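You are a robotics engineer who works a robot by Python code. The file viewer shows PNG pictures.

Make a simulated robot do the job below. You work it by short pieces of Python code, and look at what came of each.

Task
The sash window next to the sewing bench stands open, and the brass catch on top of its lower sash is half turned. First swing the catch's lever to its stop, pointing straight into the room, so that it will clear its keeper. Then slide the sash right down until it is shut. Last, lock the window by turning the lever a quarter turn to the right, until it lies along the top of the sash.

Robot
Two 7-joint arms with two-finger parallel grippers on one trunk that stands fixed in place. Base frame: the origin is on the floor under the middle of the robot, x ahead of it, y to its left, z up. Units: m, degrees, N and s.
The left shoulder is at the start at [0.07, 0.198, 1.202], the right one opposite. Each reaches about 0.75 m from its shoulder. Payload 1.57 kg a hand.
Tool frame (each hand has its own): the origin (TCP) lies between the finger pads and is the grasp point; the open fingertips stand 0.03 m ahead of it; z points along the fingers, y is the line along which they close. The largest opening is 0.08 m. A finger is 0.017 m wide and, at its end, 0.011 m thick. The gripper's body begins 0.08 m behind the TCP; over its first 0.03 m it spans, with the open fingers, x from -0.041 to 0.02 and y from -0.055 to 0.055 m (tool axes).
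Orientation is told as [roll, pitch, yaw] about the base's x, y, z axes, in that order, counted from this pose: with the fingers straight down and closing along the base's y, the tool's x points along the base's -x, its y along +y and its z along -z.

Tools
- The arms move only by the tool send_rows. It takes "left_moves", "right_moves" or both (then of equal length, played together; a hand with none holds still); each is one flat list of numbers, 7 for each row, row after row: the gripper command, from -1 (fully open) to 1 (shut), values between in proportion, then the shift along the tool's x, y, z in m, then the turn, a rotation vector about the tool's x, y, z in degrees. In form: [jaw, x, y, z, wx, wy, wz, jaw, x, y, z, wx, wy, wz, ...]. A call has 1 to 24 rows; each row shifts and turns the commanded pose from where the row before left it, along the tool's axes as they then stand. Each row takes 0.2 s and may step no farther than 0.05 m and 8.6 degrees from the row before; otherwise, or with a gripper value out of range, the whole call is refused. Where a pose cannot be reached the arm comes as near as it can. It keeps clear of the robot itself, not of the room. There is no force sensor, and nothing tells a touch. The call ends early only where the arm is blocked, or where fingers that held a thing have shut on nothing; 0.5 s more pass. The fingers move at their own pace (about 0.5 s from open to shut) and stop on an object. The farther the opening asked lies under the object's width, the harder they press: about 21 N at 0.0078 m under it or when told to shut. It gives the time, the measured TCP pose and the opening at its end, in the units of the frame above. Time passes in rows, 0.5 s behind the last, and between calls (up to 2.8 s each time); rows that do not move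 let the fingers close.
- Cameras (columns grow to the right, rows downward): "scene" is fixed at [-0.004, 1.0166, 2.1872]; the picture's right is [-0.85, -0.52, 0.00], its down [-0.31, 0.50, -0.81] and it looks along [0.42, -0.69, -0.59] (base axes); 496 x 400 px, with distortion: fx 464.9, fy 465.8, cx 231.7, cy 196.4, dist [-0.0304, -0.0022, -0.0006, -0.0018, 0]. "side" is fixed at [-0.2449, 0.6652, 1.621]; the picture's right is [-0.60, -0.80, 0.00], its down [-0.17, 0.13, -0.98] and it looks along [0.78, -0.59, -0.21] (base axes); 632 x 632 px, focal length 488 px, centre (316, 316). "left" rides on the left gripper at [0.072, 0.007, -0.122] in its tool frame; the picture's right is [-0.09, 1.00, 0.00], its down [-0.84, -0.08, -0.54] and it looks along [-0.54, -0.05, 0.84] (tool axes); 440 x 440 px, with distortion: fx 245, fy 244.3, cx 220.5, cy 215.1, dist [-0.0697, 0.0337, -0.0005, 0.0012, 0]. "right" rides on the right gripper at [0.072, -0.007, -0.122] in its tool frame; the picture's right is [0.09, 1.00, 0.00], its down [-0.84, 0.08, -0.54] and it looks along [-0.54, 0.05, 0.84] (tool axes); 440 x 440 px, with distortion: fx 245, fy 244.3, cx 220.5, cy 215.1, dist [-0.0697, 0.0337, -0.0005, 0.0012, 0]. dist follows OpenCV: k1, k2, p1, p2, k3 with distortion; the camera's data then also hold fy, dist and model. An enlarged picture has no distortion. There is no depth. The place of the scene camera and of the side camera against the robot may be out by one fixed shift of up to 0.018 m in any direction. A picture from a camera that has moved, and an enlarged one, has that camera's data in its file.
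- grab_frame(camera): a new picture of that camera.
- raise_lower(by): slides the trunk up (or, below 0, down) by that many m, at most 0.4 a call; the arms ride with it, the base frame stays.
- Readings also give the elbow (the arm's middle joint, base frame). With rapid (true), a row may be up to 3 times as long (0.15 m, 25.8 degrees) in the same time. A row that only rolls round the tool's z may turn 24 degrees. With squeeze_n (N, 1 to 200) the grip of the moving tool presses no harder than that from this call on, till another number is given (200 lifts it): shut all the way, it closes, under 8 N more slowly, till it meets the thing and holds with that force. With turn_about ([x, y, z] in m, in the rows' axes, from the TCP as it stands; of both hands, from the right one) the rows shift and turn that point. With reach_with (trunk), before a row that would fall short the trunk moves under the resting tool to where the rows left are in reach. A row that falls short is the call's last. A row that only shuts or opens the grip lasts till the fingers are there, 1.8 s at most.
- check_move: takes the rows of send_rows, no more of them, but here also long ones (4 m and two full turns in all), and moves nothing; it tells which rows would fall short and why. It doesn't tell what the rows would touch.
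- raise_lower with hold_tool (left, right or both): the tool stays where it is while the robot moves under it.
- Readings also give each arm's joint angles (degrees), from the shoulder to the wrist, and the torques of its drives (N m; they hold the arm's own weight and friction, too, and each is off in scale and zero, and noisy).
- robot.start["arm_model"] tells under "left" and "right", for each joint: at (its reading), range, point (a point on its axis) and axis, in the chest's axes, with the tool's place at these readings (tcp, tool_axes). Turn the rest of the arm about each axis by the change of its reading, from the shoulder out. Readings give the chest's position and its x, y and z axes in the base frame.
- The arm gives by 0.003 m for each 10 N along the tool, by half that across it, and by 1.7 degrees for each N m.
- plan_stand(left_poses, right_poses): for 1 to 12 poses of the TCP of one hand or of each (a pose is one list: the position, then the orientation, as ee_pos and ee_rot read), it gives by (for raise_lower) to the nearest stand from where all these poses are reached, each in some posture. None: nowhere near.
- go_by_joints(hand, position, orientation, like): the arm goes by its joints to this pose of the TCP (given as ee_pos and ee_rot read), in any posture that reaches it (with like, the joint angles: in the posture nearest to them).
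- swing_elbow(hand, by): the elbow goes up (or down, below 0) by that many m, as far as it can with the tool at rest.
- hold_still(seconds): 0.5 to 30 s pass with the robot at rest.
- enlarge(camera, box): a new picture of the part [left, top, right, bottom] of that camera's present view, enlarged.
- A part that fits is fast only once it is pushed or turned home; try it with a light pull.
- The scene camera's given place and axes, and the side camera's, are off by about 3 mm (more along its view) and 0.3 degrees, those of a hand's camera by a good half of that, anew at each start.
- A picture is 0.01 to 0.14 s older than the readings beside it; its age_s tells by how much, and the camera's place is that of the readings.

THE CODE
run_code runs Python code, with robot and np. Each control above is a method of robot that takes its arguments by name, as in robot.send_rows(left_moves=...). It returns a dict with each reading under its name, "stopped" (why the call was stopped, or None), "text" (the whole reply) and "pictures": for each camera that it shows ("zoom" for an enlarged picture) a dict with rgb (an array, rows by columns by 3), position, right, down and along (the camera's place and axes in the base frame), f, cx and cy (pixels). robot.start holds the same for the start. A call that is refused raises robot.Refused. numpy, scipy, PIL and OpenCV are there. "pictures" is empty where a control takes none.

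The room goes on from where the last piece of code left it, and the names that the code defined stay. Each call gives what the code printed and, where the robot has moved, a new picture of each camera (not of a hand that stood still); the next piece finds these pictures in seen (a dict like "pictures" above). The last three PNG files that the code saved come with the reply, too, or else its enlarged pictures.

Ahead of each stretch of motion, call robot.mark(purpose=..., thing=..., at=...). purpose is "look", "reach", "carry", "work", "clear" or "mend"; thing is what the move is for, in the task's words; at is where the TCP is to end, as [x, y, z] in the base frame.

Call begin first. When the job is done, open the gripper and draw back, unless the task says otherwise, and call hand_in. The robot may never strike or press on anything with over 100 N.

Request:
begin()

```text
The code runs in /workdir/runs/start0.
time: 0.0
left_ee_pos: [0.4839, 0.1987, 1.2904]
left_ee_rot: [-0.1, 0.0, -0.1]
left_width: 0.0799
left_joint angles: [136.8, 28.5, -104.1, 64.9, 124.1, -115.2, 38.9]
left_joint torques: [12.12, -1.63, 4.18, -1.83, -0.81, -0.17, -0.08]
left_elbow: [0.2327, 0.295, 1.3658]
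right_ee_pos: [0.3858, -0.199, 1.3361]
right_ee_rot: [0.0, 0.0, -0.2]
right_width: 0.0803
right_joint angles: [-17.3, 146.5, 58.8, 81.5, 144.6, -114.2, 43.2]
right_joint torques: [7.08, 2.24, 3.51, -3.74, -0.62, -0.02, 0.06]
right_elbow: [0.1488, -0.3181, 1.4069]
trunk travel left (down, up): [-0.775, 0.165]
chest position: [0.0033, 0.0004, 1.2015]
chest axes: [[1.0, 0.0, -0.0025], [0.0, 1.0, 0.0], [0.0025, 0.0, 1.0]]
at 0 s; pictures: scene, right, left, side
```

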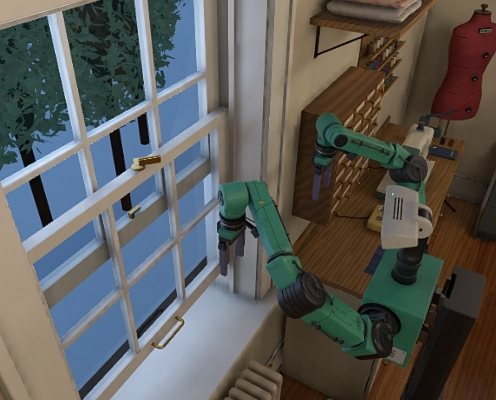

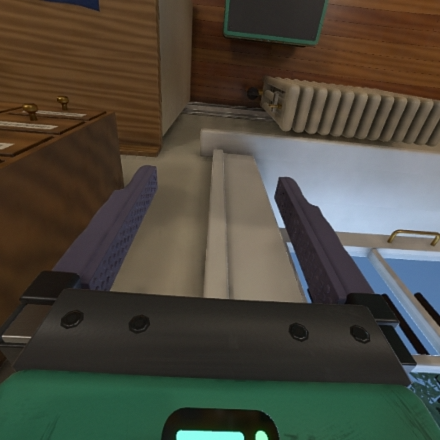

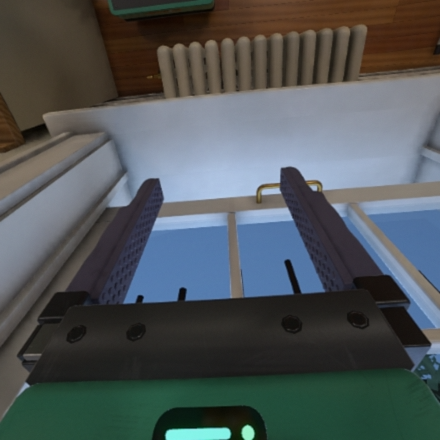

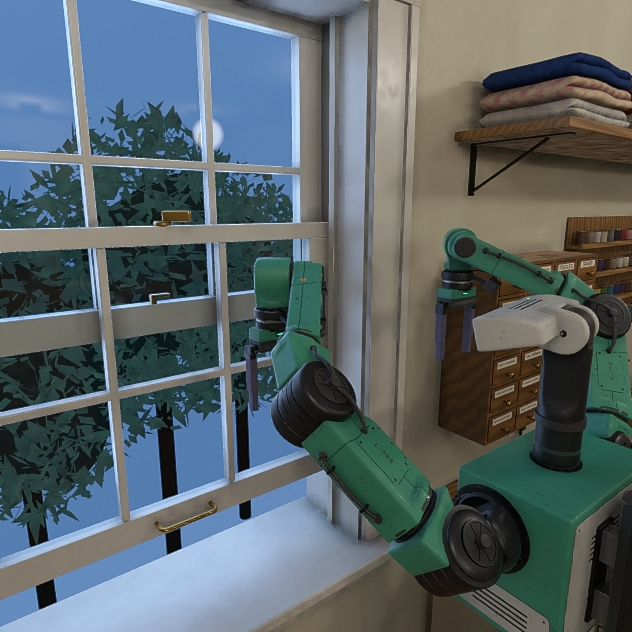

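```python
from PIL import Image
import cv2
def save(p,n):
    Image.fromarray(p['rgb']).save(n)
print(robot.start.keys())
for k,v in robot.start['pictures'].items():
    print(k,{a:b for a,b in v.items() if a!='rgb'})
print(robot.start['arm_model'])
z1=robot.enlarge(camera='scene',box=[115,135,180,200])['pictures']['zoom']
z2=robot.enlarge(camera='side',box=[135,180,215,260])['pictures']['zoom']
z3=robot.enlarge(camera='side',box=[120,260,200,340])['pictures']['zoom']
for z in (z1,z2,z3): print({a:b for a,b in z.items() if a!='rgb'}, z['rgb'].shape)
save(z1,'a.png');save(z2,'b.png');save(z3,'c.png')
```

```text
dict_keys(['stopped', 'text', 'time', 'left_ee_pos', 'left_ee_rot', 'left_width', 'left_joint angles', 'left_joint torques', 'left_elbow', 'right_ee_pos', 'right_ee_rot', 'right_width', 'right_joint angles', 'right_joint torques', 'right_elbow', 'trunk travel left (down, up)', 'chest position', 'chest axes', 'pictures', 'arm_model'])
scene {'position': array([-0.004 ,  1.0166,  2.1872]), 'right': array([-0.8539, -0.5205,  0.    ]), 'down': array([-0.3071,  0.5039, -0.8073]), 'along': array([ 0.4202, -0.6893, -0.5901]), 'f': 464.9, 'cx': 231.7, 'cy': 196.4, 'fy': 465.8, 'dist': array([-0.0304, -0.0022, -0.0006, -0.0018,  0.    ]), 'model': 'radial', 'age_s': 0.086}
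right {'position': array([ 0.313 , -0.2042,  1.4572]), 'right': array([-0.0919,  0.9958,  0.0025]), 'down': array([0.8371, 0.0759, 0.5418]), 'along': array([ 0.5393,  0.052 , -0.8405]), 'f': 245.0, 'cx': 220.5, 'cy': 215.1, 'fy': 244.3, 'dist': array([-0.0697,  0.0337, -0.0005,  0.0012,  0.    ]), 'model': 'radial', 'age_s': 0.023}
left {'position': array([0.4119, 0.2055, 1.4141]), 'right': array([0.0912, 0.9958, 0.0012]), 'down': array([ 0.8367, -0.0773,  0.5421]), 'along': array([ 0.54  , -0.0483, -0.8403]), 'f': 245.0, 'cx': 220.5, 'cy': 215.1, 'fy': 244.3, 'dist': array([-0.0697,  0.0337, -0.0005,  0.0012,  0.    ]), 'model': 'radial', 'age_s': 0.025}
side {'position': array([-0.2449,  0.6652,  1.621 ]), 'right': array([-0.6048, -0.7964,  0.    ]), 'down': array([-0.1703,  0.1293, -0.9769]), 'along': array([ 0.778 , -0.5908, -0.2139]), 'f': 488.4, 'cx': 316.0, 'cy': 316.0, 'age_s': 0.07}
{'left': {'at': [136.79, 28.49, -104.11, 64.85, 124.07, -115.17, 38.94], 'range': [[-66.0, 170.0], [-23.0, 147.0], [-147.0, 147.0], [2.0, 144.0], [-164.0, 164.0], [-115.0, 115.0], [-172.0, 172.0]], 'point': [[0.0671, 0.1336, 0.0005], [0.0671, 0.1984, 0.0005], [0.112, 0.2342, 0.0486], [0.2307, 0.2939, 0.1656], [0.3041, 0.2641, 0.2188], [0.4763, 0.1984, 0.302], [0.4765, 0.1984, 0.247]], 'axis': [[0.0, -1.0, 0.0], [-0.7306, 0.0, 0.6829], [-0.6001, -0.4771, -0.6421], [0.6291, 0.2143, -0.7472], [-0.7022, 0.5689, -0.4281], [-0.6285, -0.7778, -0.0025], [-0.0039, 0.0, 1.0]], 'slides': [False, False, False, False, False, False, False], 'tcp': [0.4772, 0.1984, 0.092], 'tool_axes': [[-1.0, 0.0001, -0.0039], [0.0001, 1.0, 0.0], [0.0039, 0.0, -1.0]]}, 'right': {'at': [-17.27, 146.47, 58.82, 81.49, 144.57, -114.23, 43.23], 'range': [[-66.0, 170.0], [-23.0, 147.0], [-147.0, 147.0], [2.0, 144.0], [-164.0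, 164.0], [-115.0, 115.0], [-172.0, 172.0]], 'point': [[0.0671, -0.1335, 0.0005], [0.0671, -0.1983, 0.0005], [0.0855, -0.2397, 0.0602], [0.146, -0.3165, 0.2078], [0.2107, -0.2777, 0.2662], [0.3786, -0.1987, 0.3466], [0.3788, -0.1987, 0.2916]], 'axis': [[0.0, -1.0, 0.0], [-0.9556, 0.0, 0.2946], [0.2456, -0.5524, 0.7966], [-0.7333, 0.4315, 0.5253], [0.6633, 0.6236, 0.4137], [0.684, -0.7295, 0.0029], [0.0046, 0.0003, -1.0]], 'slides': [False, False, False, False, False, False, False], 'tcp': [0.3796, -0.1986, 0.1366], 'tool_axes': [[-1.0, 0.0013, -0.0046], [0.0012, 1.0, 0.0003], [0.0046, 0.0003, -1.0]]}}
{'position': array([-0.004 ,  1.0166,  2.1872]), 'right': array([-0.8539, -0.5205,  0.    ]), 'down': array([-0.3071,  0.5039, -0.8073]), 'along': array([ 0.4202, -0.6893, -0.5901]), 'f': 2821.8, 'cx': 759.2, 'cy': 372.0, 'age_s': 0.086} (394, 496, 3)
{'position': array([-0.2449,  0.6652,  1.621 ]), 'right': array([-0.6048, -0.7964,  0.    ]), 'down': array([-0.1703,  0.1293, -0.9769]), 'along': array([ 0.778 , -0.5908, -0.2139]), 'f': 3858.2, 'cx': 1429.9, 'cy': 1074.4, 'age_s': 0.07} (632, 632, 3)
{'position': array([-0.2449,  0.6652,  1.621 ]), 'right': array([-0.6048, -0.7964,  0.    ]), 'down': array([-0.1703,  0.1293, -0.9769]), 'along': array([ 0.778 , -0.5908, -0.2139]), 'f': 3858.2, 'cx': 1548.4, 'cy': 442.4, 'age_s': 0.07} (632, 632, 3)
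at 0 s; pictures: a.png, b.png, c.png
```

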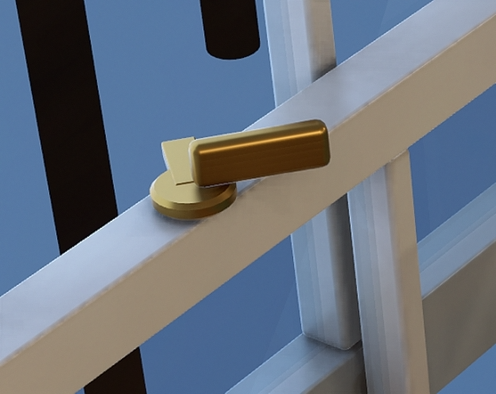

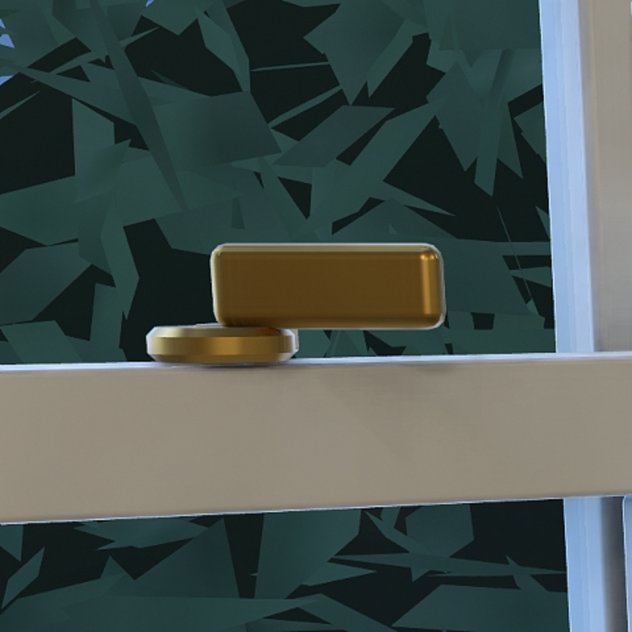

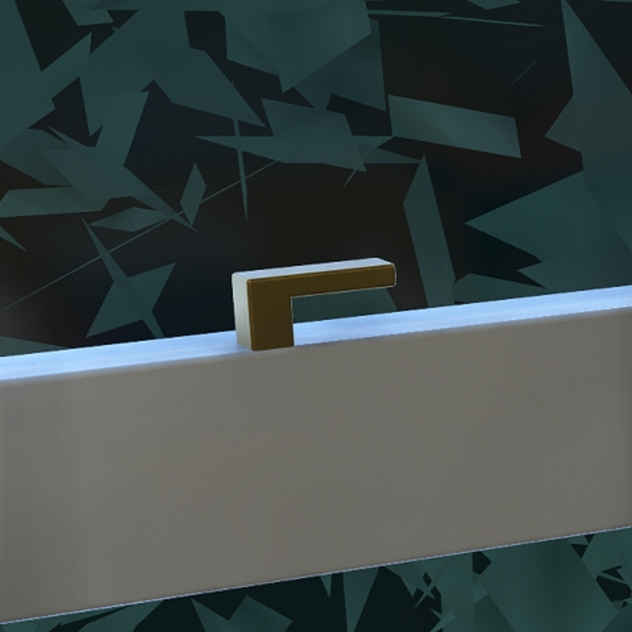

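```python
z4=robot.enlarge(camera='scene',box=[105,190,165,238])['pictures']['zoom']
z5=robot.enlarge(camera='scene',box=[130,300,210,364])['pictures']['zoom']
z6=robot.enlarge(camera='side',box=[140,475,230,565])['pictures']['zoom']
save(z4,'a.png');save(z5,'b.png');save(z6,'c.png')
def ray(p,u,v):
    if 'dist' in p:
        K=np.array([[p['f'],0,p['cx']],[0,p['fy'],p['cy']],[0,0,1]])
        x,y=cv2.undistortPoints(np.array([[[u,v]]],float),K,np.array(p['dist'],float))[0,0]
    else:
        x=(u-p['cx'])/p['f'];y=(v-p['cy'])/p['f']
    d=x*np.array(p['right'])+y*np.array(p['down'])+np.array(p['along'])
    return np.array(p['position'],float),d/np.linalg.norm(d)
def tri(*obs):
    A=np.zeros((3,3));b=np.zeros(3);rs=[ray(*o) for o in obs]
    for o,d in rs:
        M=np.eye(3)-np.outer(d,d);A+=M;b+=M@o
    X=np.linalg.solve(A,b)
    return X,[round(float(np.linalg.norm(np.cross(X-o,d))),4) for o,d in rs]
def proj(p,X):
    d=np.array(X)-p['position'];x=d@p['right'];y=d@p['down'];z=d@p['along']
    if 'dist' in p:
        K=np.array([[p['f'],0,p['cx']],[0,p['fy'],p['cy']],[0,0,1]])
        return cv2.projectPoints(np.array([[x,y,z]]),np.zeros(3),np.zeros(3),K,np.array(p['dist'],float))[0][0,0]
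    return np.array([p['cx']+p['f']*x/z,p['cy']+p['f']*y/z])
def hit(p,u,v,ax,val):
    o,d=ray(p,u,v);return o+d*(val-o[ax])/d[ax]
np.set_printoptions(precision=4,suppress=True)
```

```text
at 0 s; pictures: a.png, b.png, c.png
```

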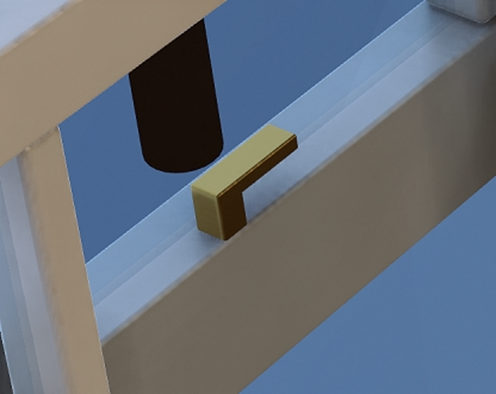

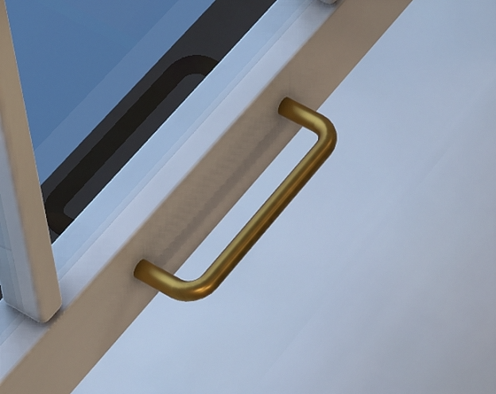

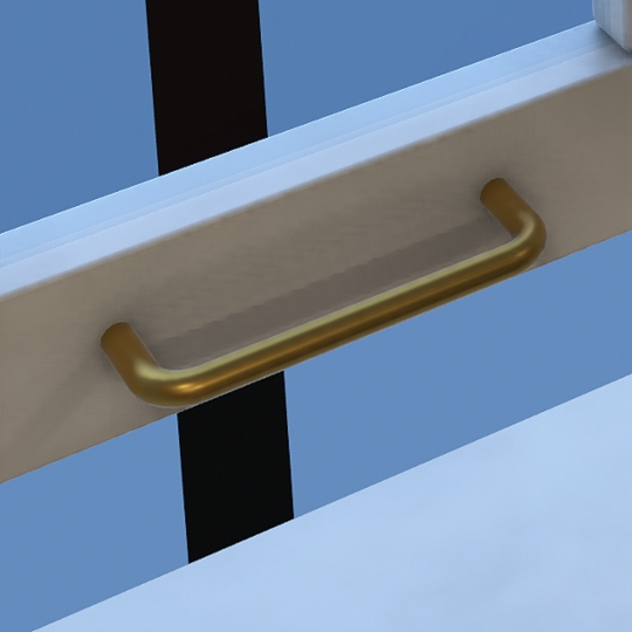

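```python
print('handle L root',tri((z5,142,269),(z6,116,336)))
print('handle R root',tri((z5,286,106),(z6,494,190)))
print('keeper top front left',tri((z4,217,196),(z3,248,278)))
print('keeper bottom front left',tri((z4,224,240),(z3,252,350)))
print('keeper top front right',tri((z4,297,136),(z3,396,264)))
print('base top center',tri((z1,192,188),(z2,222,328)))
print('lever end top',tri((z1,322,123),(z2,435,245)))
print('lever start top',tri((z1,194,143),(z2,217,245)))
zl=robot.enlarge(camera='left',box=[240,150,340,250])['pictures']['zoom']
zr=robot.enlarge(camera='right',box=[370,200,440,270])['pictures']['zoom']
save(zl,'a.png');save(zr,'b.png')
zs=robot.enlarge(camera='side',box=[0,332,400,632])['pictures']['zoom'];save(zs,'c.png')
```

```text
handle L root (array([0.6576, 0.3918, 0.9924]), [0.0028, 0.0028])
handle R root (array([0.657 , 0.2732, 0.9932]), [0.003, 0.003])
keeper top front left (array([0.6965, 0.3554, 1.4556]), [0.0027, 0.0027])
keeper bottom front left (array([0.6969, 0.3554, 1.4376]), [0.0024, 0.0024])
keeper top front right (array([0.6957, 0.3184, 1.4553]), [0.0029, 0.0029])
base top center (array([0.67  , 0.3329, 1.5963]), [0.0033, 0.0033])
lever end top (array([0.6353, 0.293 , 1.6158]), [0.0029, 0.0029])
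lever start top (array([0.6673, 0.3326, 1.6163]), [0.002, 0.002])
at 0 s; pictures: a.png, b.png, c.png
```

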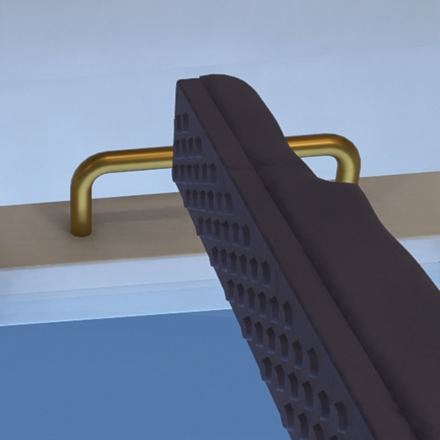

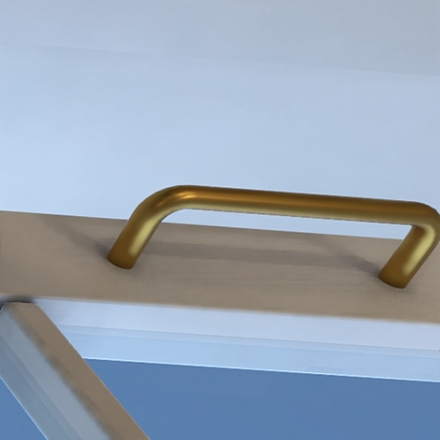

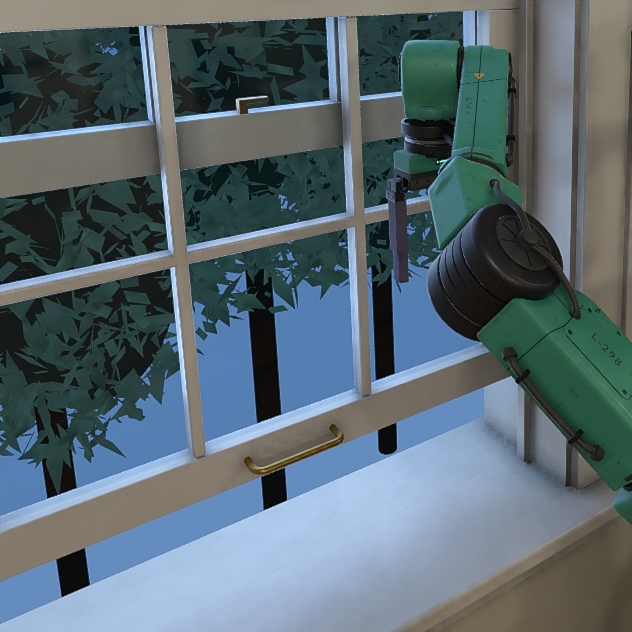

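```python
print('handle R root hands',tri((zl,81,232),(zr,120,261)))
print('handle L root right cam on x plane')
X,_=tri((zl,81,232),(zr,120,261))
print(hit(zr,393,280,0,X[0]),hit(zr,393,280,2,X[2]))
# fingers in fixed cameras
f1=robot.enlarge(camera='scene',box=[200,225,270,281])['pictures']['zoom']
f2=robot.enlarge(camera='side',box=[215,330,305,420])['pictures']['zoom']
f3=robot.enlarge(camera='side',box=[410,280,500,370])['pictures']['zoom']
def draw(p,pts,n):
    im=p['rgb'].copy()
    for X in pts:
        u,v=proj(p,X);cv2.drawMarker(im,(int(round(u)),int(round(v))),(255,0,0),cv2.MARKER_CROSS,8,1)
    Image.fromarray(im).save(n)
L=np.array(robot.start['left_ee_pos']);R=np.array(robot.start['right_ee_pos'])
def tips(P): return [P+np.array([a,b,-0.03]) for a in(-.0085,.0085) for b in (-.051,-.04,.04,.051)]
draw(f1,tips(L),'a.png');draw(f2,tips(L),'b.png');draw(f3,tips(R),'c.png')
```

```text
handle R root hands (array([0.6624, 0.2609, 0.984 ]), [0.0025, 0.0025])
handle L root right cam on x plane
[0.6624 0.3864 0.9792] [0.6589 0.3805 0.984 ]
at 0 s; pictures: a.png, b.png, c.png
```

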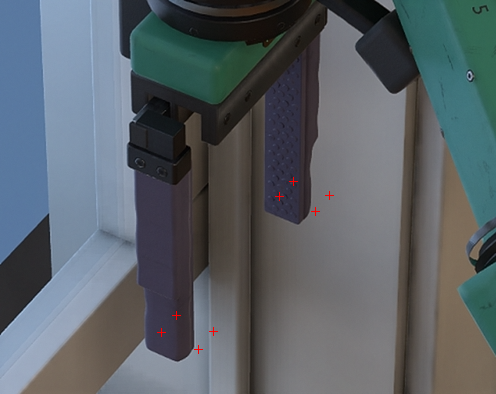

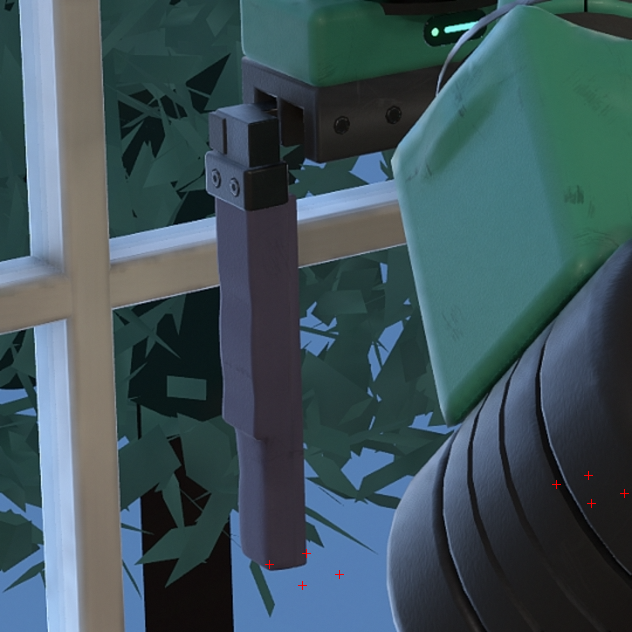

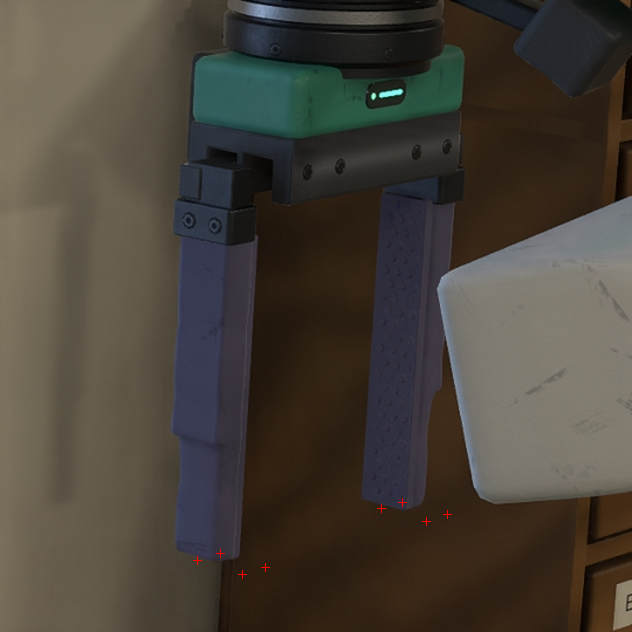

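```python
X,e=tri((f1,177,360),(f2,272,570));print(X,e,X-(L+[-.0085,.051,-.03]))
for (p,u,v,P) in [(f1,177,360,L+[-.0085,.051,-.03]),(f1,299,223,L+[-.0085,-.04,-.03]),(f1,265,210,L+[.0085,-.04,-.03]),(f2,272,570,L+[-.0085,.051,-.03]),(f2,306,564,L+[-.0085,.04,-.03]),(f3,239,557,R+[-.0085,.04,-.03]),(f3,362,497,R+[.0085,-.04,-.03]),(f3,406,510,R+[-.0085,-.04,-.03])]:
    o,d=ray(p,u,v);w=P-o;print(-(w-(w@d)*d), d)
S=robot.start['pictures']
big1=robot.enlarge(camera='scene',box=[0,60,300,302])['pictures']['zoom']
big2=robot.enlarge(camera='side',box=[0,0,450,450])['pictures']['zoom']
big3=robot.enlarge(camera='scene',box=[40,190,300,400])['pictures']['zoom']
save(big1,'a.png');save(big2,'b.png');save(big3,'c.png')
```

```text
[0.4774 0.2595 1.2646] [0.0024, 0.0024] [0.002  0.0098 0.0042]
[ 0.0054  0.007  -0.0029] [ 0.3744 -0.5868 -0.718 ]
[ 0.004   0.0062 -0.0036] [ 0.3579 -0.6305 -0.6888]
[ 0.0031  0.0064 -0.0042] [ 0.3681 -0.6275 -0.6861]
[0.0052 0.0059 0.0038] [ 0.8005 -0.452  -0.3937]
[0.0053 0.0067 0.0028] [ 0.7961 -0.4605 -0.3926]
[0.0066 0.0042 0.0022] [ 0.5824 -0.7595 -0.2897]
[0.0054 0.0028 0.0029] [ 0.5599 -0.783  -0.271 ]
[0.0056 0.003  0.0026] [ 0.5498 -0.7893 -0.2735]
at 0 s; pictures: a.png, b.png, c.png
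```

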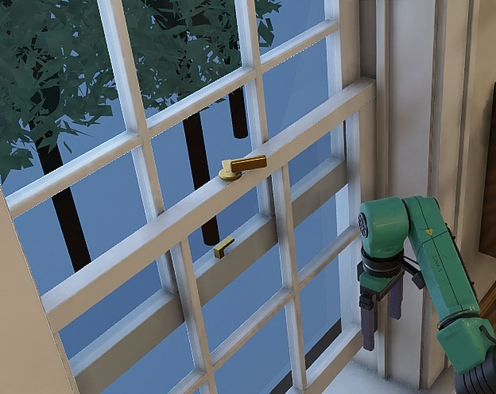

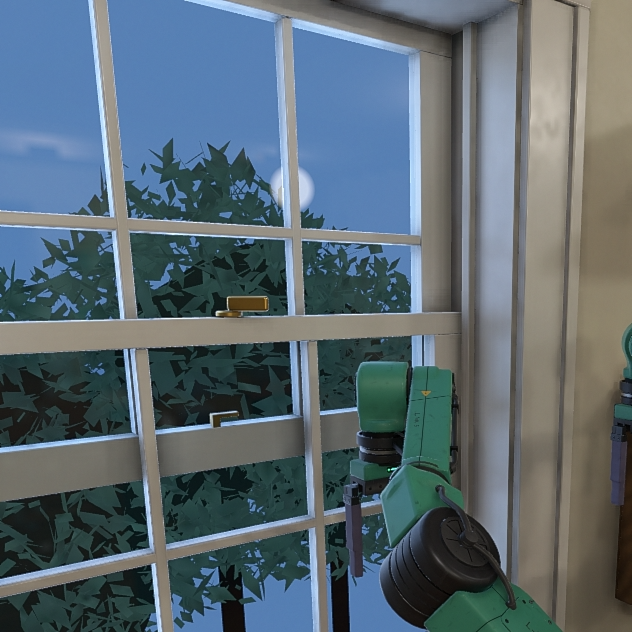

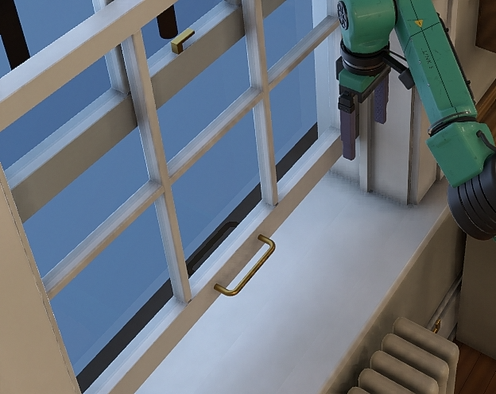

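```python
def up(p,box,s,n):
    l,t,r,b=box
    im=cv2.resize(p['rgb'][t:b,l:r],None,fx=s,fy=s,interpolation=cv2.INTER_CUBIC)
    Image.fromarray(im).save(n)
    q=dict(p);q['rgb']=im;q['f']=p['f']*s;q['cx']=(p['cx']-l)*s;q['cy']=(p['cy']-t)*s
    if 'fy' in p:q['fy']=p['fy']*s
    return q
u1=up(z1,(130,90,350,250),4,'a.png')
s1=robot.enlarge(camera='side',box=[270,440,400,570])['pictures']['zoom'];save(s1,'b.png')
s2=robot.enlarge(camera='scene',box=[190,240,290,321])['pictures']['zoom'];save(s2,'c.png')
print('shelf',tri((S['side'],455,133),(S['scene'],310,20)))
```

```text
shelf (array([ 0.5403, -0.3419,  1.7951]), [0.006, 0.006])
at 0 s; pictures: a.png, b.png, c.png
```

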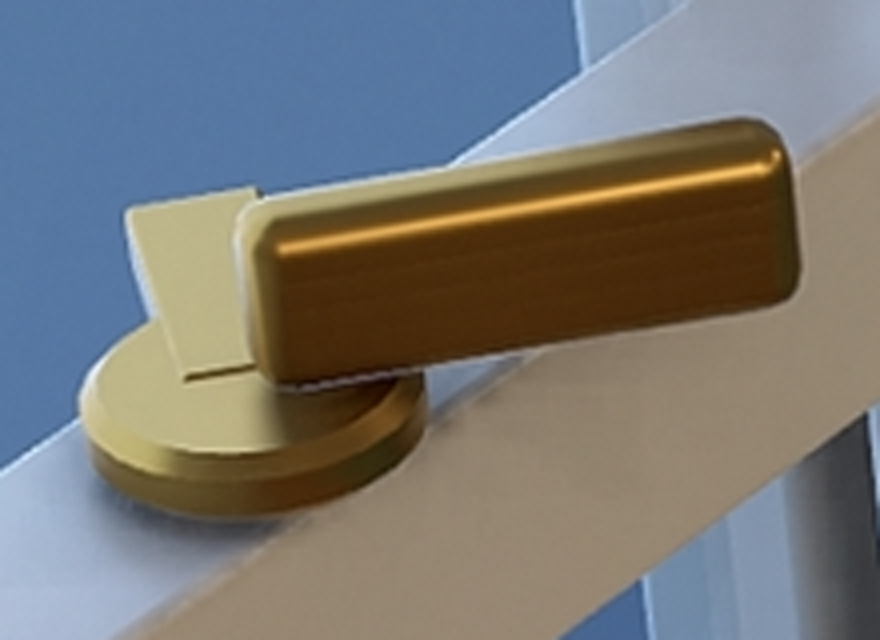

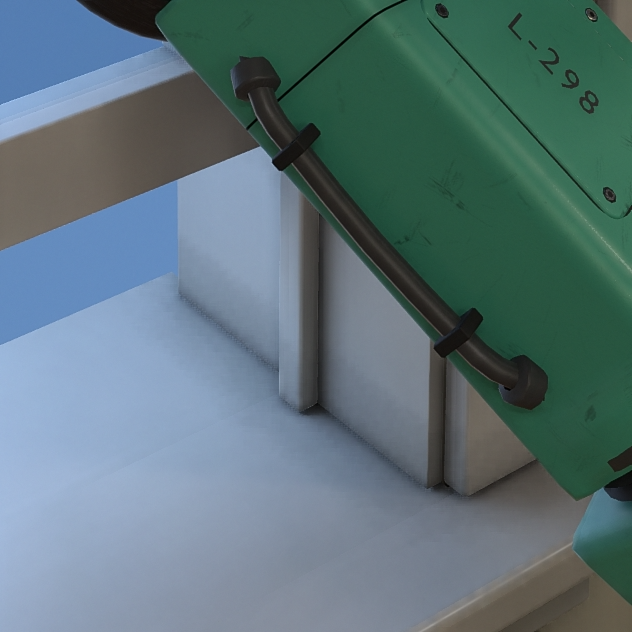

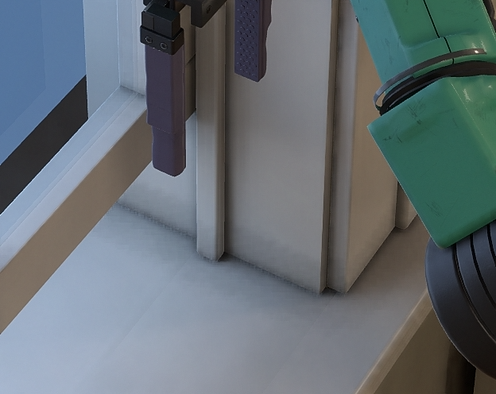

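```python
from scipy.spatial.transform import Rotation as Rot
from scipy.optimize import least_squares
def adj(p,dp,dr):
    q=dict(p);M=Rot.from_rotvec(dr).as_matrix()
    q['position']=np.array(p['position'])+dp
    for k in('right','down','along'):q[k]=M@np.array(p[k])
    return q
known=[('scene',f1,177,360,L+[-.0085,.051,-.03]),('scene',f1,299,223,L+[-.0085,-.04,-.03]),('scene',f1,265,210,L+[.0085,-.04,-.03]),('side',f2,272,570,L+[-.0085,.051,-.03]),('side',f2,306,564,L+[-.0085,.04,-.03]),('side',f3,239,557,R+[-.0085,.04,-.03]),('side',f3,362,497,R+[.0085,-.04,-.03]),('side',f3,406,510,R+[-.0085,-.04,-.03])]
feats={'hL':[('scene',z5,142,269),('side',z6,116,336),('right',zr,393,280)],
'hR':[('scene',z5,286,106),('side',z6,494,190),('right',zr,120,261),('left',zl,81,232)],
'k1':[('scene',z4,217,196),('side',z3,248,278)],'k2':[('scene',z4,224,240),('side',z3,252,350)],'k3':[('scene',z4,297,136),('side',z3,396,264)],
'sill1':[('scene',s2,216,261),('side',s1,303,411)],'sill2':[('scene',s2,345,294),('side',s1,467,496)],'sill3':[('scene',s2,320,294),('side',s1,428,488)]}
cams=['scene','side','left','right']
def BA(known,feats):
    names=list(feats)
    def cam(x,c,p):
        i=cams.index(c);return adj(p,x[3+6*i:6+6*i]+(x[:3] if i<2 else 0),x[6+6*i:9+6*i])
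    def res(x):
        r=list(x[:3]/.01)
        for i in range(4):
            k=1 if i<2 else .55
            r+=list(x[3+6*i:6+6*i]/(.0025*k))+list(x[6+6*i:9+6*i]/np.radians(.22*k))
        for c,p,u,v,P in known:
            o,d=ray(cam(x,c,p),u,v);r+=list(np.cross(P-o,d)/.001)
        for j,n in enumerate(names):
            P=x[27+3*j:30+3*j]
            for c,p,u,v in feats[n]:
                o,d=ray(cam(x,c,p),u,v);r+=list(np.cross(P-o,d)/.0008)
        return np.array(r)
    x0=np.r_[np.zeros(27),np.concatenate([tri(*[o[1:] for o in feats[n]])[0] for n in names])]
    s=least_squares(res,x0,x_scale=.003)
    print('cost',s.cost,'shift',s.x[:3]);print(s.x[3:27].reshape(4,6))
    for j,n in enumerate(names):print(n,s.x[27+3*j:30+3*j])
    return (lambda c,p:cam(s.x,c,p))
C=BA(known,feats)
U=C('scene',u1);Z2=C('side',z2);Z1=C('scene',z1)
print('base top centre',tri((U,253,385),(Z2,222,326)))
P0=tri((U,253,385),(Z2,222,326))[0]
for n,u,v in [('lever top',222,243),('lever bot',222,328),('base bot',222,365)]:print(n,hit(Z2,u,v,0,P0[0]))
zt=hit(Z2,222,244,0,P0[0])[2];zb=P0[2]
for n,u,v,z in [('top far a',262,198,zt),('top far b',740,117,zt),('bot near a',290,388,zb),('bot near b',780,305,zb),('tongue1',127,209,zb),('tongue2',257,187,zb),('tongue3',186,376,zb),('base l',80,410,zb-.003),('base r',428,410,zb-.003)]:print(n,hit(U,u,v,2,z))
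zr_=hit(Z2,222,365,0,P0[0])[2]
for u,v in [(0,298),(440,0),(0,363),(495,25)]:print(hit(Z1,u,v,2,zr_))
Z6=C('side',z6);Z5=C('scene',z5)
print('bar',tri((Z5,264,217),(Z6,358,319)))
for u,v in [(0,297),(0,482),(600,241)]:print(hit(Z6,u,v,0,.657))
```

```text
cost 9.922743682976629 shift [-0.0045 -0.0059 -0.0021]
[[-0.0007  0.0015 -0.0002 -0.0038 -0.003  -0.0009]
 [ 0.0004 -0.0019  0.0001  0.0009  0.002   0.0015]
 [-0.0016  0.0002 -0.0009  0.      0.0022  0.0003]
 [ 0.0003  0.0002  0.0004  0.0007 -0.0007 -0.0002]]
hL [0.6597 0.381  0.9851]
hR [0.6604 0.2607 0.9849]
k1 [0.698  0.3453 1.4518]
k2 [0.6984 0.3452 1.4337]
k3 [0.6973 0.3079 1.4515]
sill1 [ 0.6424 -0.0721  0.7947]
sill2 [ 0.5351 -0.0945  0.7964]
sill3 [ 0.5522 -0.0834  0.7964]
base top centre (array([0.6708, 0.3226, 1.594 ]), [0.0008, 0.0008])
lever top [0.6708 0.3206 1.6138]
lever bot [0.6708 0.322  1.594 ]
base bot [0.6708 0.3225 1.5853]
top far a [0.6698 0.3197 1.6136]
top far b [0.6396 0.2834 1.6136]
bot near a [0.667  0.3223 1.594 ]
bot near b [0.6355 0.2851 1.594 ]
tongue1 [0.7032 0.3047 1.594 ]
tongue2 [0.6949 0.2946 1.594 ]
tongue3 [0.6772 0.3259 1.594 ]
base l [0.6855 0.3326 1.591 ]
base r [0.6562 0.3149 1.591 ]
[0.6907 0.4121 1.5853]
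[0.689  0.1375 1.5853]
[0.6611 0.4432 1.5853]
[0.6548 0.1435 1.5853]
bar (array([0.6288, 0.3205, 0.9815]), [0.0007, 0.0007])
[0.657  0.4139 1.013 ]
[0.657  0.4184 0.9548]
[0.657  0.2274 0.9549]
at 0 s; pictures: none, as the robot has not moved
```

```python
from scipy.spatial.transform import Slerp
R0=np.diag([-1.,1,-1])
def eul2R(e):return Rot.from_euler('xyz',e,degrees=True).as_matrix()@R0
def ori(yaw,down):return eul2R([0,-90+down,yaw])
def pose(r):return np.array(r['left_ee_pos']),eul2R(r['left_ee_rot'])
def jaw(w):return float(np.clip(1-2*w/.08,-1,1))
def rows(p,Rm,wps):
    out=[]
    for q,Q,j in wps:
        out+=[j]+list(Rm.T@(q-p))+list(Rot.from_matrix(Rm.T@Q).as_rotvec(degrees=True));p,Rm=q,Q
    return [float(a) for a in out]
def seg(p,Rm,q,Q,j0,j1,n,ease=False,ctrl=None):
    sl=Slerp([0,1],Rot.from_matrix([Rm,Q]));o=[]
    for i in range(1,n+1):
        t=i/n
        if ease:t=.5*t+.5*(3*t*t-2*t**3)
        x=p+(q-p)*t if ctrl is None else (1-t)**2*p+2*t*(1-t)*ctrl+t*t*q
        o.append((x,sl(min(t,1)).as_matrix(),j0+(j1-j0)*t))
    return o
PV=np.array([.672,.321,1.605])
def ld(a):a=np.radians(a);return np.array([-np.cos(a),-np.sin(a),0])
p,Rm=pose(robot.start)
for H in (.12,.15):
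    dz=np.array([0,0,H])
    w=[(PV+.11*ld(50)-dz,ori(50,3),0),(PV+.052*ld(50)-dz,ori(50,3),0),(PV+.052*ld(25)-dz,ori(25,3),0),(PV+.052*ld(0)-dz,ori(0,3),0),(PV+.11*ld(0)-dz,ori(0,3),0),
       (np.array([.648,.385,1.62])-dz,ori(0,18),1),(np.array([.648,.385,1.45])-dz,ori(0,18),1),(np.array([.60,.34,1.46])-dz,ori(-10,12),1),(np.array([.637,.275,1.46])-dz,ori(-10,12),1)]
    print(H,robot.check_move(left_moves=rows(p,Rm,w))['text'])
```

```text
0.12 left hand would fall short: row 6 (row 6: the arm is stretched; short by 0.006 m and 1.0 degrees; another posture of the arm reaches the last pose; with reach_with the robot looks for a place from which the rows are in reach)
0.15 every row is in reach
at 0 s; pictures: scene, side
```

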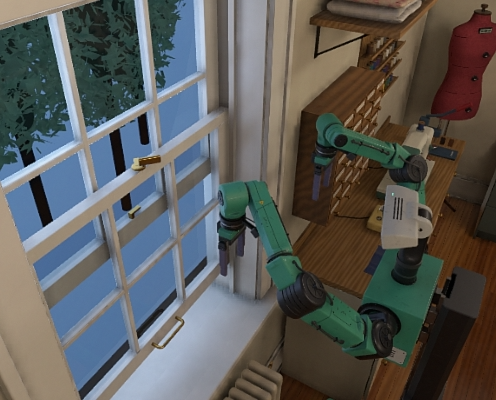

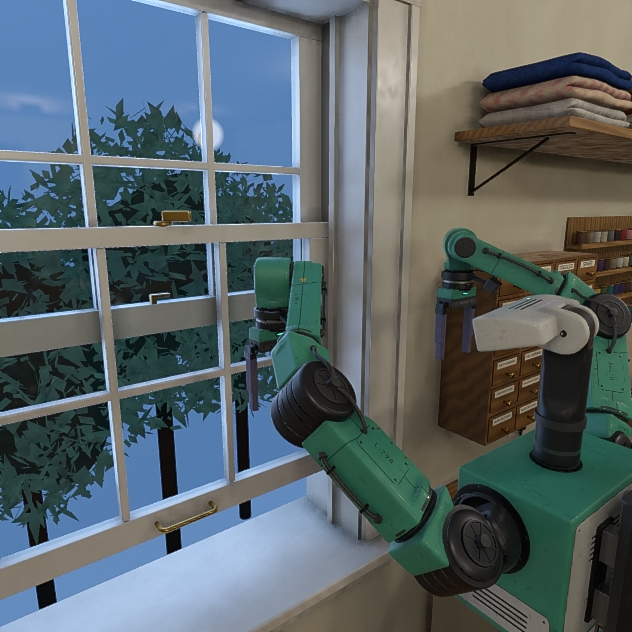

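```python
def approach(p,Rm):
    Q=ori(50,3);q=PV+.115*ld(50)
    a=seg(p-.1*Rm[:,2],Rm,q-.1*Q[:,2],Q,-1,jaw(.036),16,ease=True)
    return [(x+.1*M[:,2],M,j) for x,M,j in a]
w=approach(p+[0,0,.155],Rm)
for x,M,j in w:
    h=(1-j)*.02+.011
    t=[x+M@[a,b,.03] for a in(-.0085,.0085) for b in(-h,h)]
    print(x,round(max(k[0] for k in t),3),x-.21*M[:,2],round(np.linalg.norm(x-.21*M[:,2]-[.07,.198,1.357]),3))
print(robot.check_move(left_moves=rows(p+[0,0,.155],Rm,w))['text'])
```

```text
[0.4909 0.1996 1.448 ] 0.502 [0.48   0.1948 1.6576] 0.508
[0.4998 0.201  1.4517] 0.515 [0.4753 0.189  1.6599] 0.506
[0.51   0.2029 1.4568] 0.529 [0.4698 0.182  1.6619] 0.503
[0.5213 0.2052 1.4635] 0.545 [0.4641 0.1738 1.6631] 0.5
[0.533  0.208  1.4719] 0.561 [0.4585 0.1645 1.6633] 0.496
[0.5446 0.2112 1.4819] 0.577 [0.4534 0.1545 1.6623] 0.492
[0.5558 0.2147 1.4935] 0.592 [0.4492 0.1439 1.66  ] 0.488
[0.5659 0.2182 1.5064] 0.606 [0.4461 0.1331 1.6564] 0.485
[0.5748 0.2215 1.5203] 0.617 [0.4445 0.1224 1.6517] 0.483
[0.5822 0.2246 1.5347] 0.626 [0.4444 0.1122 1.6463] 0.481
[0.588  0.2273 1.5491] 0.633 [0.4457 0.1027 1.6404] 0.48
[0.5923 0.2294 1.5631] 0.637 [0.4483 0.0942 1.6345] 0.48
[0.5952 0.231  1.576 ] 0.64 [0.4518 0.0869 1.6288] 0.482
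[0.5969 0.232  1.5876] 0.641 [0.4558 0.0807 1.6237] 0.483
[0.5978 0.2326 1.5974] 0.641 [0.4597 0.0759 1.6193] 0.485
[0.5981 0.2329 1.605 ] 0.64 [0.4633 0.0723 1.616 ] 0.487
every row is in reach
at 0 s; pictures: scene, side
```

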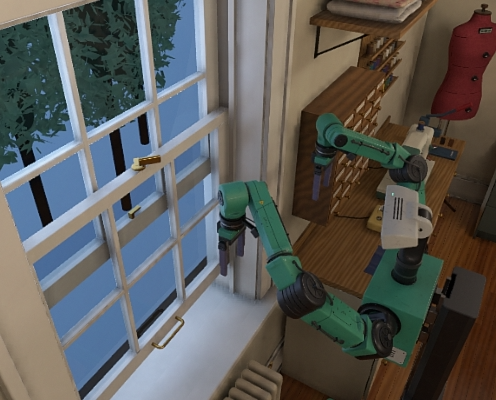

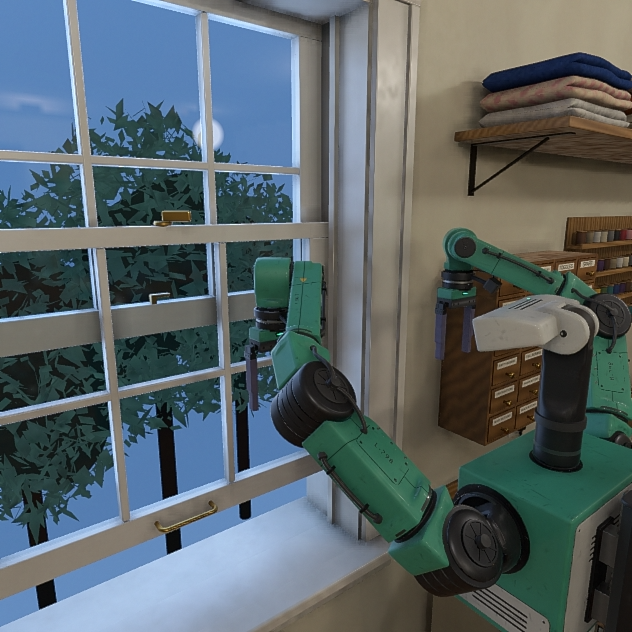

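```python
pre=PV+.115*ld(50)
robot.mark(purpose='reach',thing="the catch's lever",at=[float(a) for a in pre])
r=robot.raise_lower(by=.155);print(r['text'])
p,Rm=pose(r)
w=approach(p,Rm)
w=[(x+np.array([-.012*np.sin(np.pi*(i+1)/16),0,0]),M,j) for i,(x,M,j) in enumerate(w)]
mv=rows(p,Rm,w)
c=robot.check_move(left_moves=mv)['text'];print(c)
if 'every row' in c:
    r=robot.send_rows(left_moves=mv);print(r['text'])
```

```text
time: 2.4
left_ee_pos: [0.4837, 0.1987, 1.4451]
left_ee_rot: [-0.1, 0.0, -0.1]
left_width: 0.0799
left_joint angles: [136.7, 28.4, -104.0, 64.7, 124.1, -115.3, 38.9]
left_joint torques: [12.15, -2.26, 4.23, -2.08, -0.79, -0.26, -0.12]
left_elbow: [0.2356, 0.2951, 1.5211]
right_ee_pos: [0.3869, -0.1986, 1.4914]
right_ee_rot: [0.1, 0.1, -0.2]
right_width: 0.0803
right_joint angles: [-17.3, 146.4, 58.9, 81.4, 144.6, -114.3, 43.3]
right_joint torques: [6.63, 2.52, 3.43, -4.37, -0.59, -0.1, 0.02]
right_elbow: [0.1468, -0.3191, 1.5638]
trunk travel left (down, up): [-0.93, 0.01]
chest position: [0.0037, 0.0004, 1.3565]
chest axes: [[1.0, 0.0, -0.0025], [0.0, 1.0, 0.0001], [0.0025, -0.0001, 1.0]]
every row is in reach
time: 6.7
left_ee_pos: [0.5982, 0.2331, 1.6054]
left_ee_rot: [2.1, -87.2, 47.8]
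left_width: 0.0359
left_joint angles: [141.1, 17.5, -125.7, 76.3, 52.4, -92.9, 89.9]
left_joint torques: [13.09, 0.58, 3.94, -3.53, -1.05, -0.21, -0.13]
left_elbow: [0.2388, 0.2536, 1.5368]
right_ee_pos: [0.3871, -0.199, 1.4915]
right_ee_rot: [0.0, 0.1, -0.2]
right_width: 0.0803
right_joint angles: [-17.3, 146.5, 58.9, 81.5, 144.6, -114.3, 43.3]
right_joint torques: [7.73, 1.86, 3.59, -3.5, -0.55, -0.06, 0.08]
right_elbow: [0.1484, -0.318, 1.5664]
left joints allow a turn about the tool's z of: [260.0, -120.0]
trunk travel left (down, up): [-0.93, 0.01]
chest position: [0.0042, 0.0, 1.3568]
chest axes: [[1.0, 0.0, -0.0028], [0.0, 1.0, 0.0003], [0.0028, -0.0003, 1.0]]
at 7 s; pictures: scene, right, left, side
```

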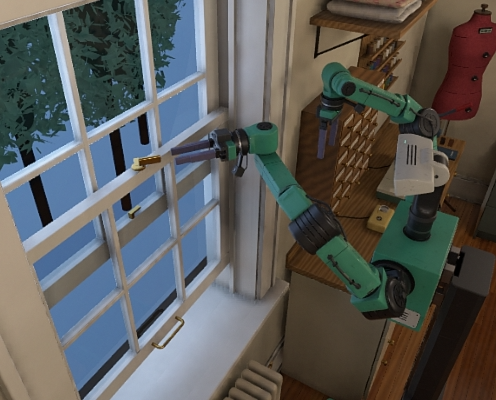

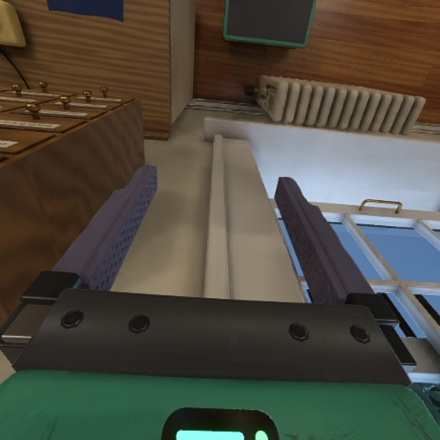

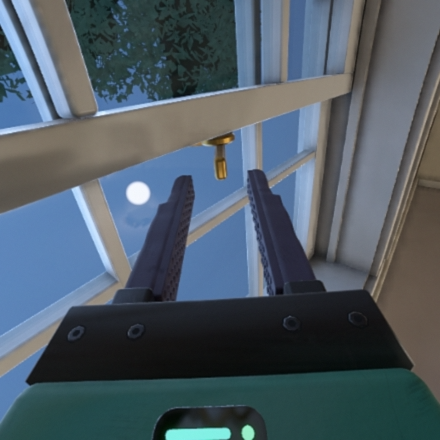

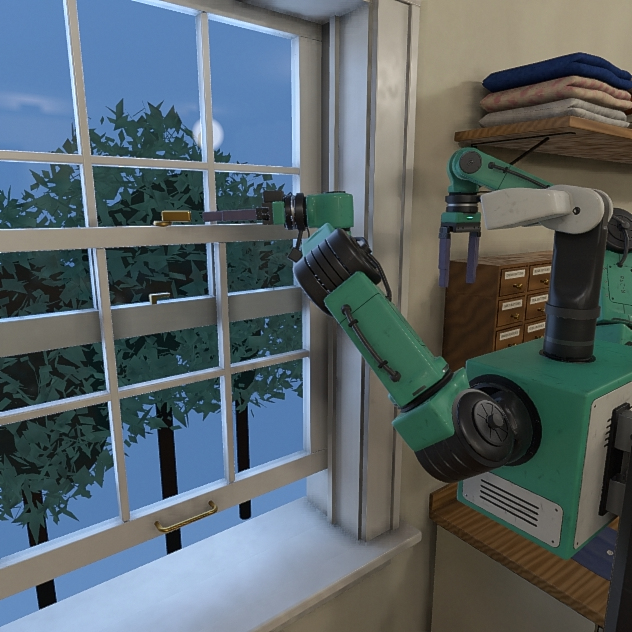

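```python
cur=(w[-1][0],w[-1][1])
def Z(c,b):return robot.enlarge(camera=c,box=b)['pictures']['zoom']
a1=Z('left',[170,110,280,220]);a2=Z('scene',[125,130,200,190]);a3=Z('side',[145,170,240,265])
p,Rm=pose(r)
def ftips(p,Rm,wd):return [p+Rm@[a,s*b,.03] for a in(-.0085,.0085) for b in(wd/2,wd/2+.011) for s in(-1,1)]
def model(PV,a,dz=0):
    n=np.cross([0,0,1],ld(a));o=[]
    for rr in(0,.055):
        for s in(-.005,.005):
            for z in(1.594,1.614):o.append(np.r_[(PV+rr*ld(a)+s*n)[:2],z+dz])
    for t in range(0,360,30):o.append(np.r_[(PV+.017*ld(t))[:2],1.5855+dz])
    return o
pts=ftips(p,Rm,.036)+model(PV,50)
A1=up(a1,(0,0,440,440),2,'a.png');A2=up(a2,(0,0,a2['rgb'].shape[1],a2['rgb'].shape[0]),2,'b.png')
draw(A1,pts,'a.png');draw(C('scene',A2),pts,'b.png');draw(C('side',a3),pts,'c.png')
```

```text
at 7 s; pictures: a.png, b.png, c.png
```

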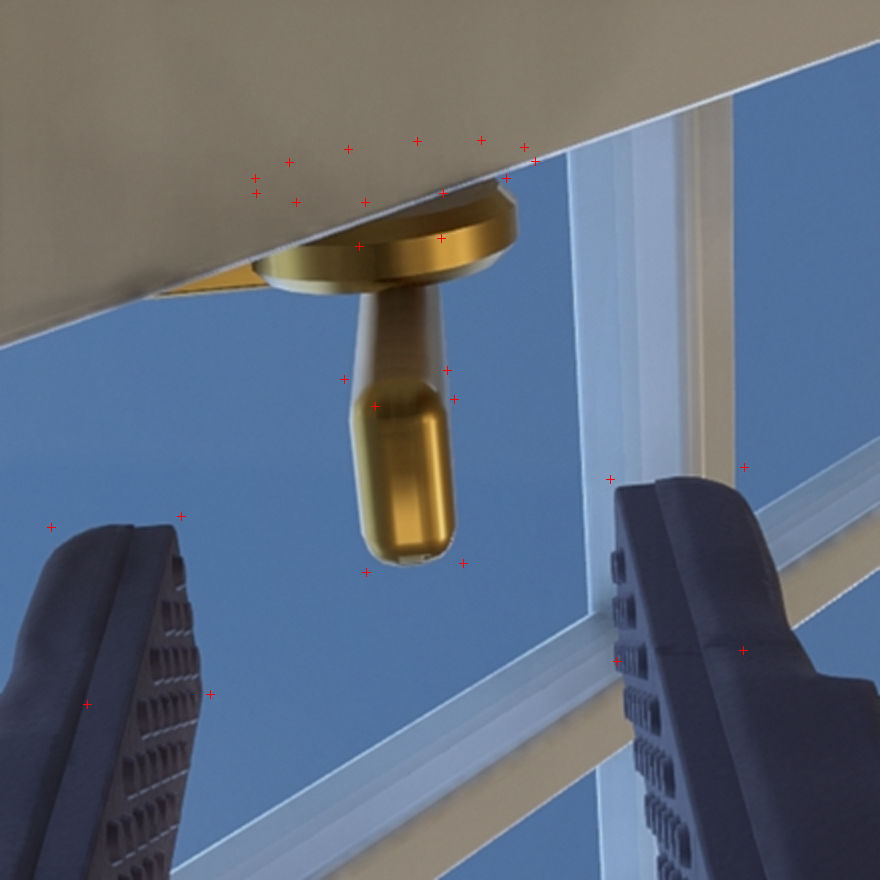

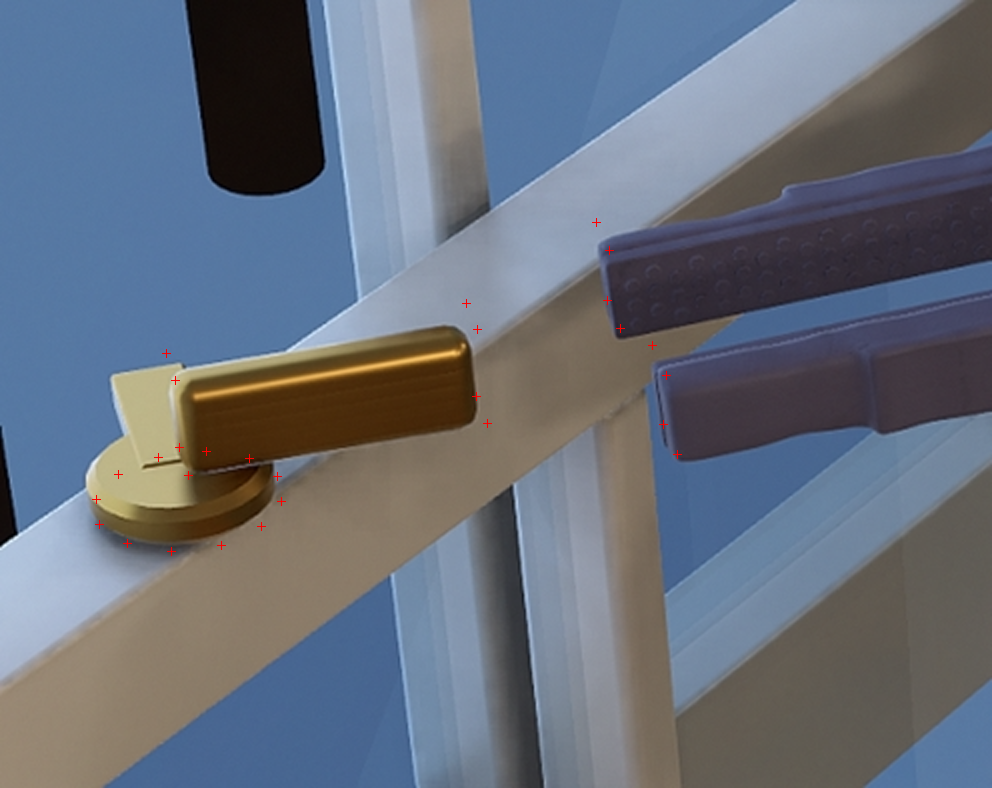

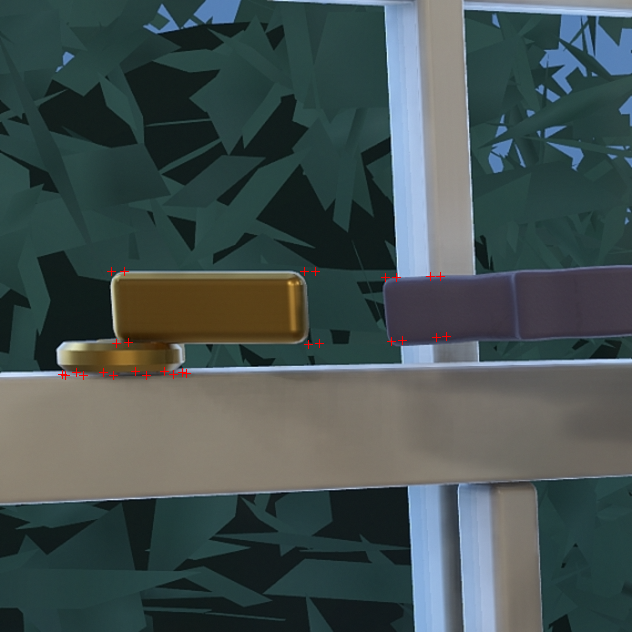

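```python
PV=np.array([.673,.3203,1.6055])
def go(w,**k):
    global cur,r
    r=robot.send_rows(left_moves=rows(cur[0],cur[1],w),**k);cur=(w[-1][0],w[-1][1])
    p,M=pose(r)
    print('stopped',r['stopped'],'t',r['time'],'pos',p,'err',p-cur[0],'rot err',Rot.from_matrix(M@cur[1].T).as_rotvec(degrees=True),'width',r['left_width'])
    print(r['left_joint angles'],r['left_joint torques'],r['left_elbow'])
    return r
g=PV+.052*ld(49)
robot.mark(purpose='reach',thing="the catch's lever",at=g.tolist())
w=seg(cur[0],cur[1],g,ori(49,3),jaw(.036),jaw(.028),5,ease=True)+[(g,ori(49,3),1)]
go(w)
a1=Z('left',[160,120,290,250]);a2=Z('scene',[120,130,195,190]);save(a1,'a.png');save(a2,'b.png')
```

```text
stopped None t 9.6 pos [0.6377 0.2815 1.6063] err [-0.0012  0.0004  0.0008] rot err [ 0.2833 -0.1332  0.1978] width 0.01
[135.1, 19.9, -124.8, 65.8, 47.1, -83.9, 84.8] [14.16, 0.3, 3.75, -3.45, -1.0, -0.74, -0.14] [0.253, 0.2603, 1.5203]
at 10 s; pictures: scene, left, side, a.png, b.png
```

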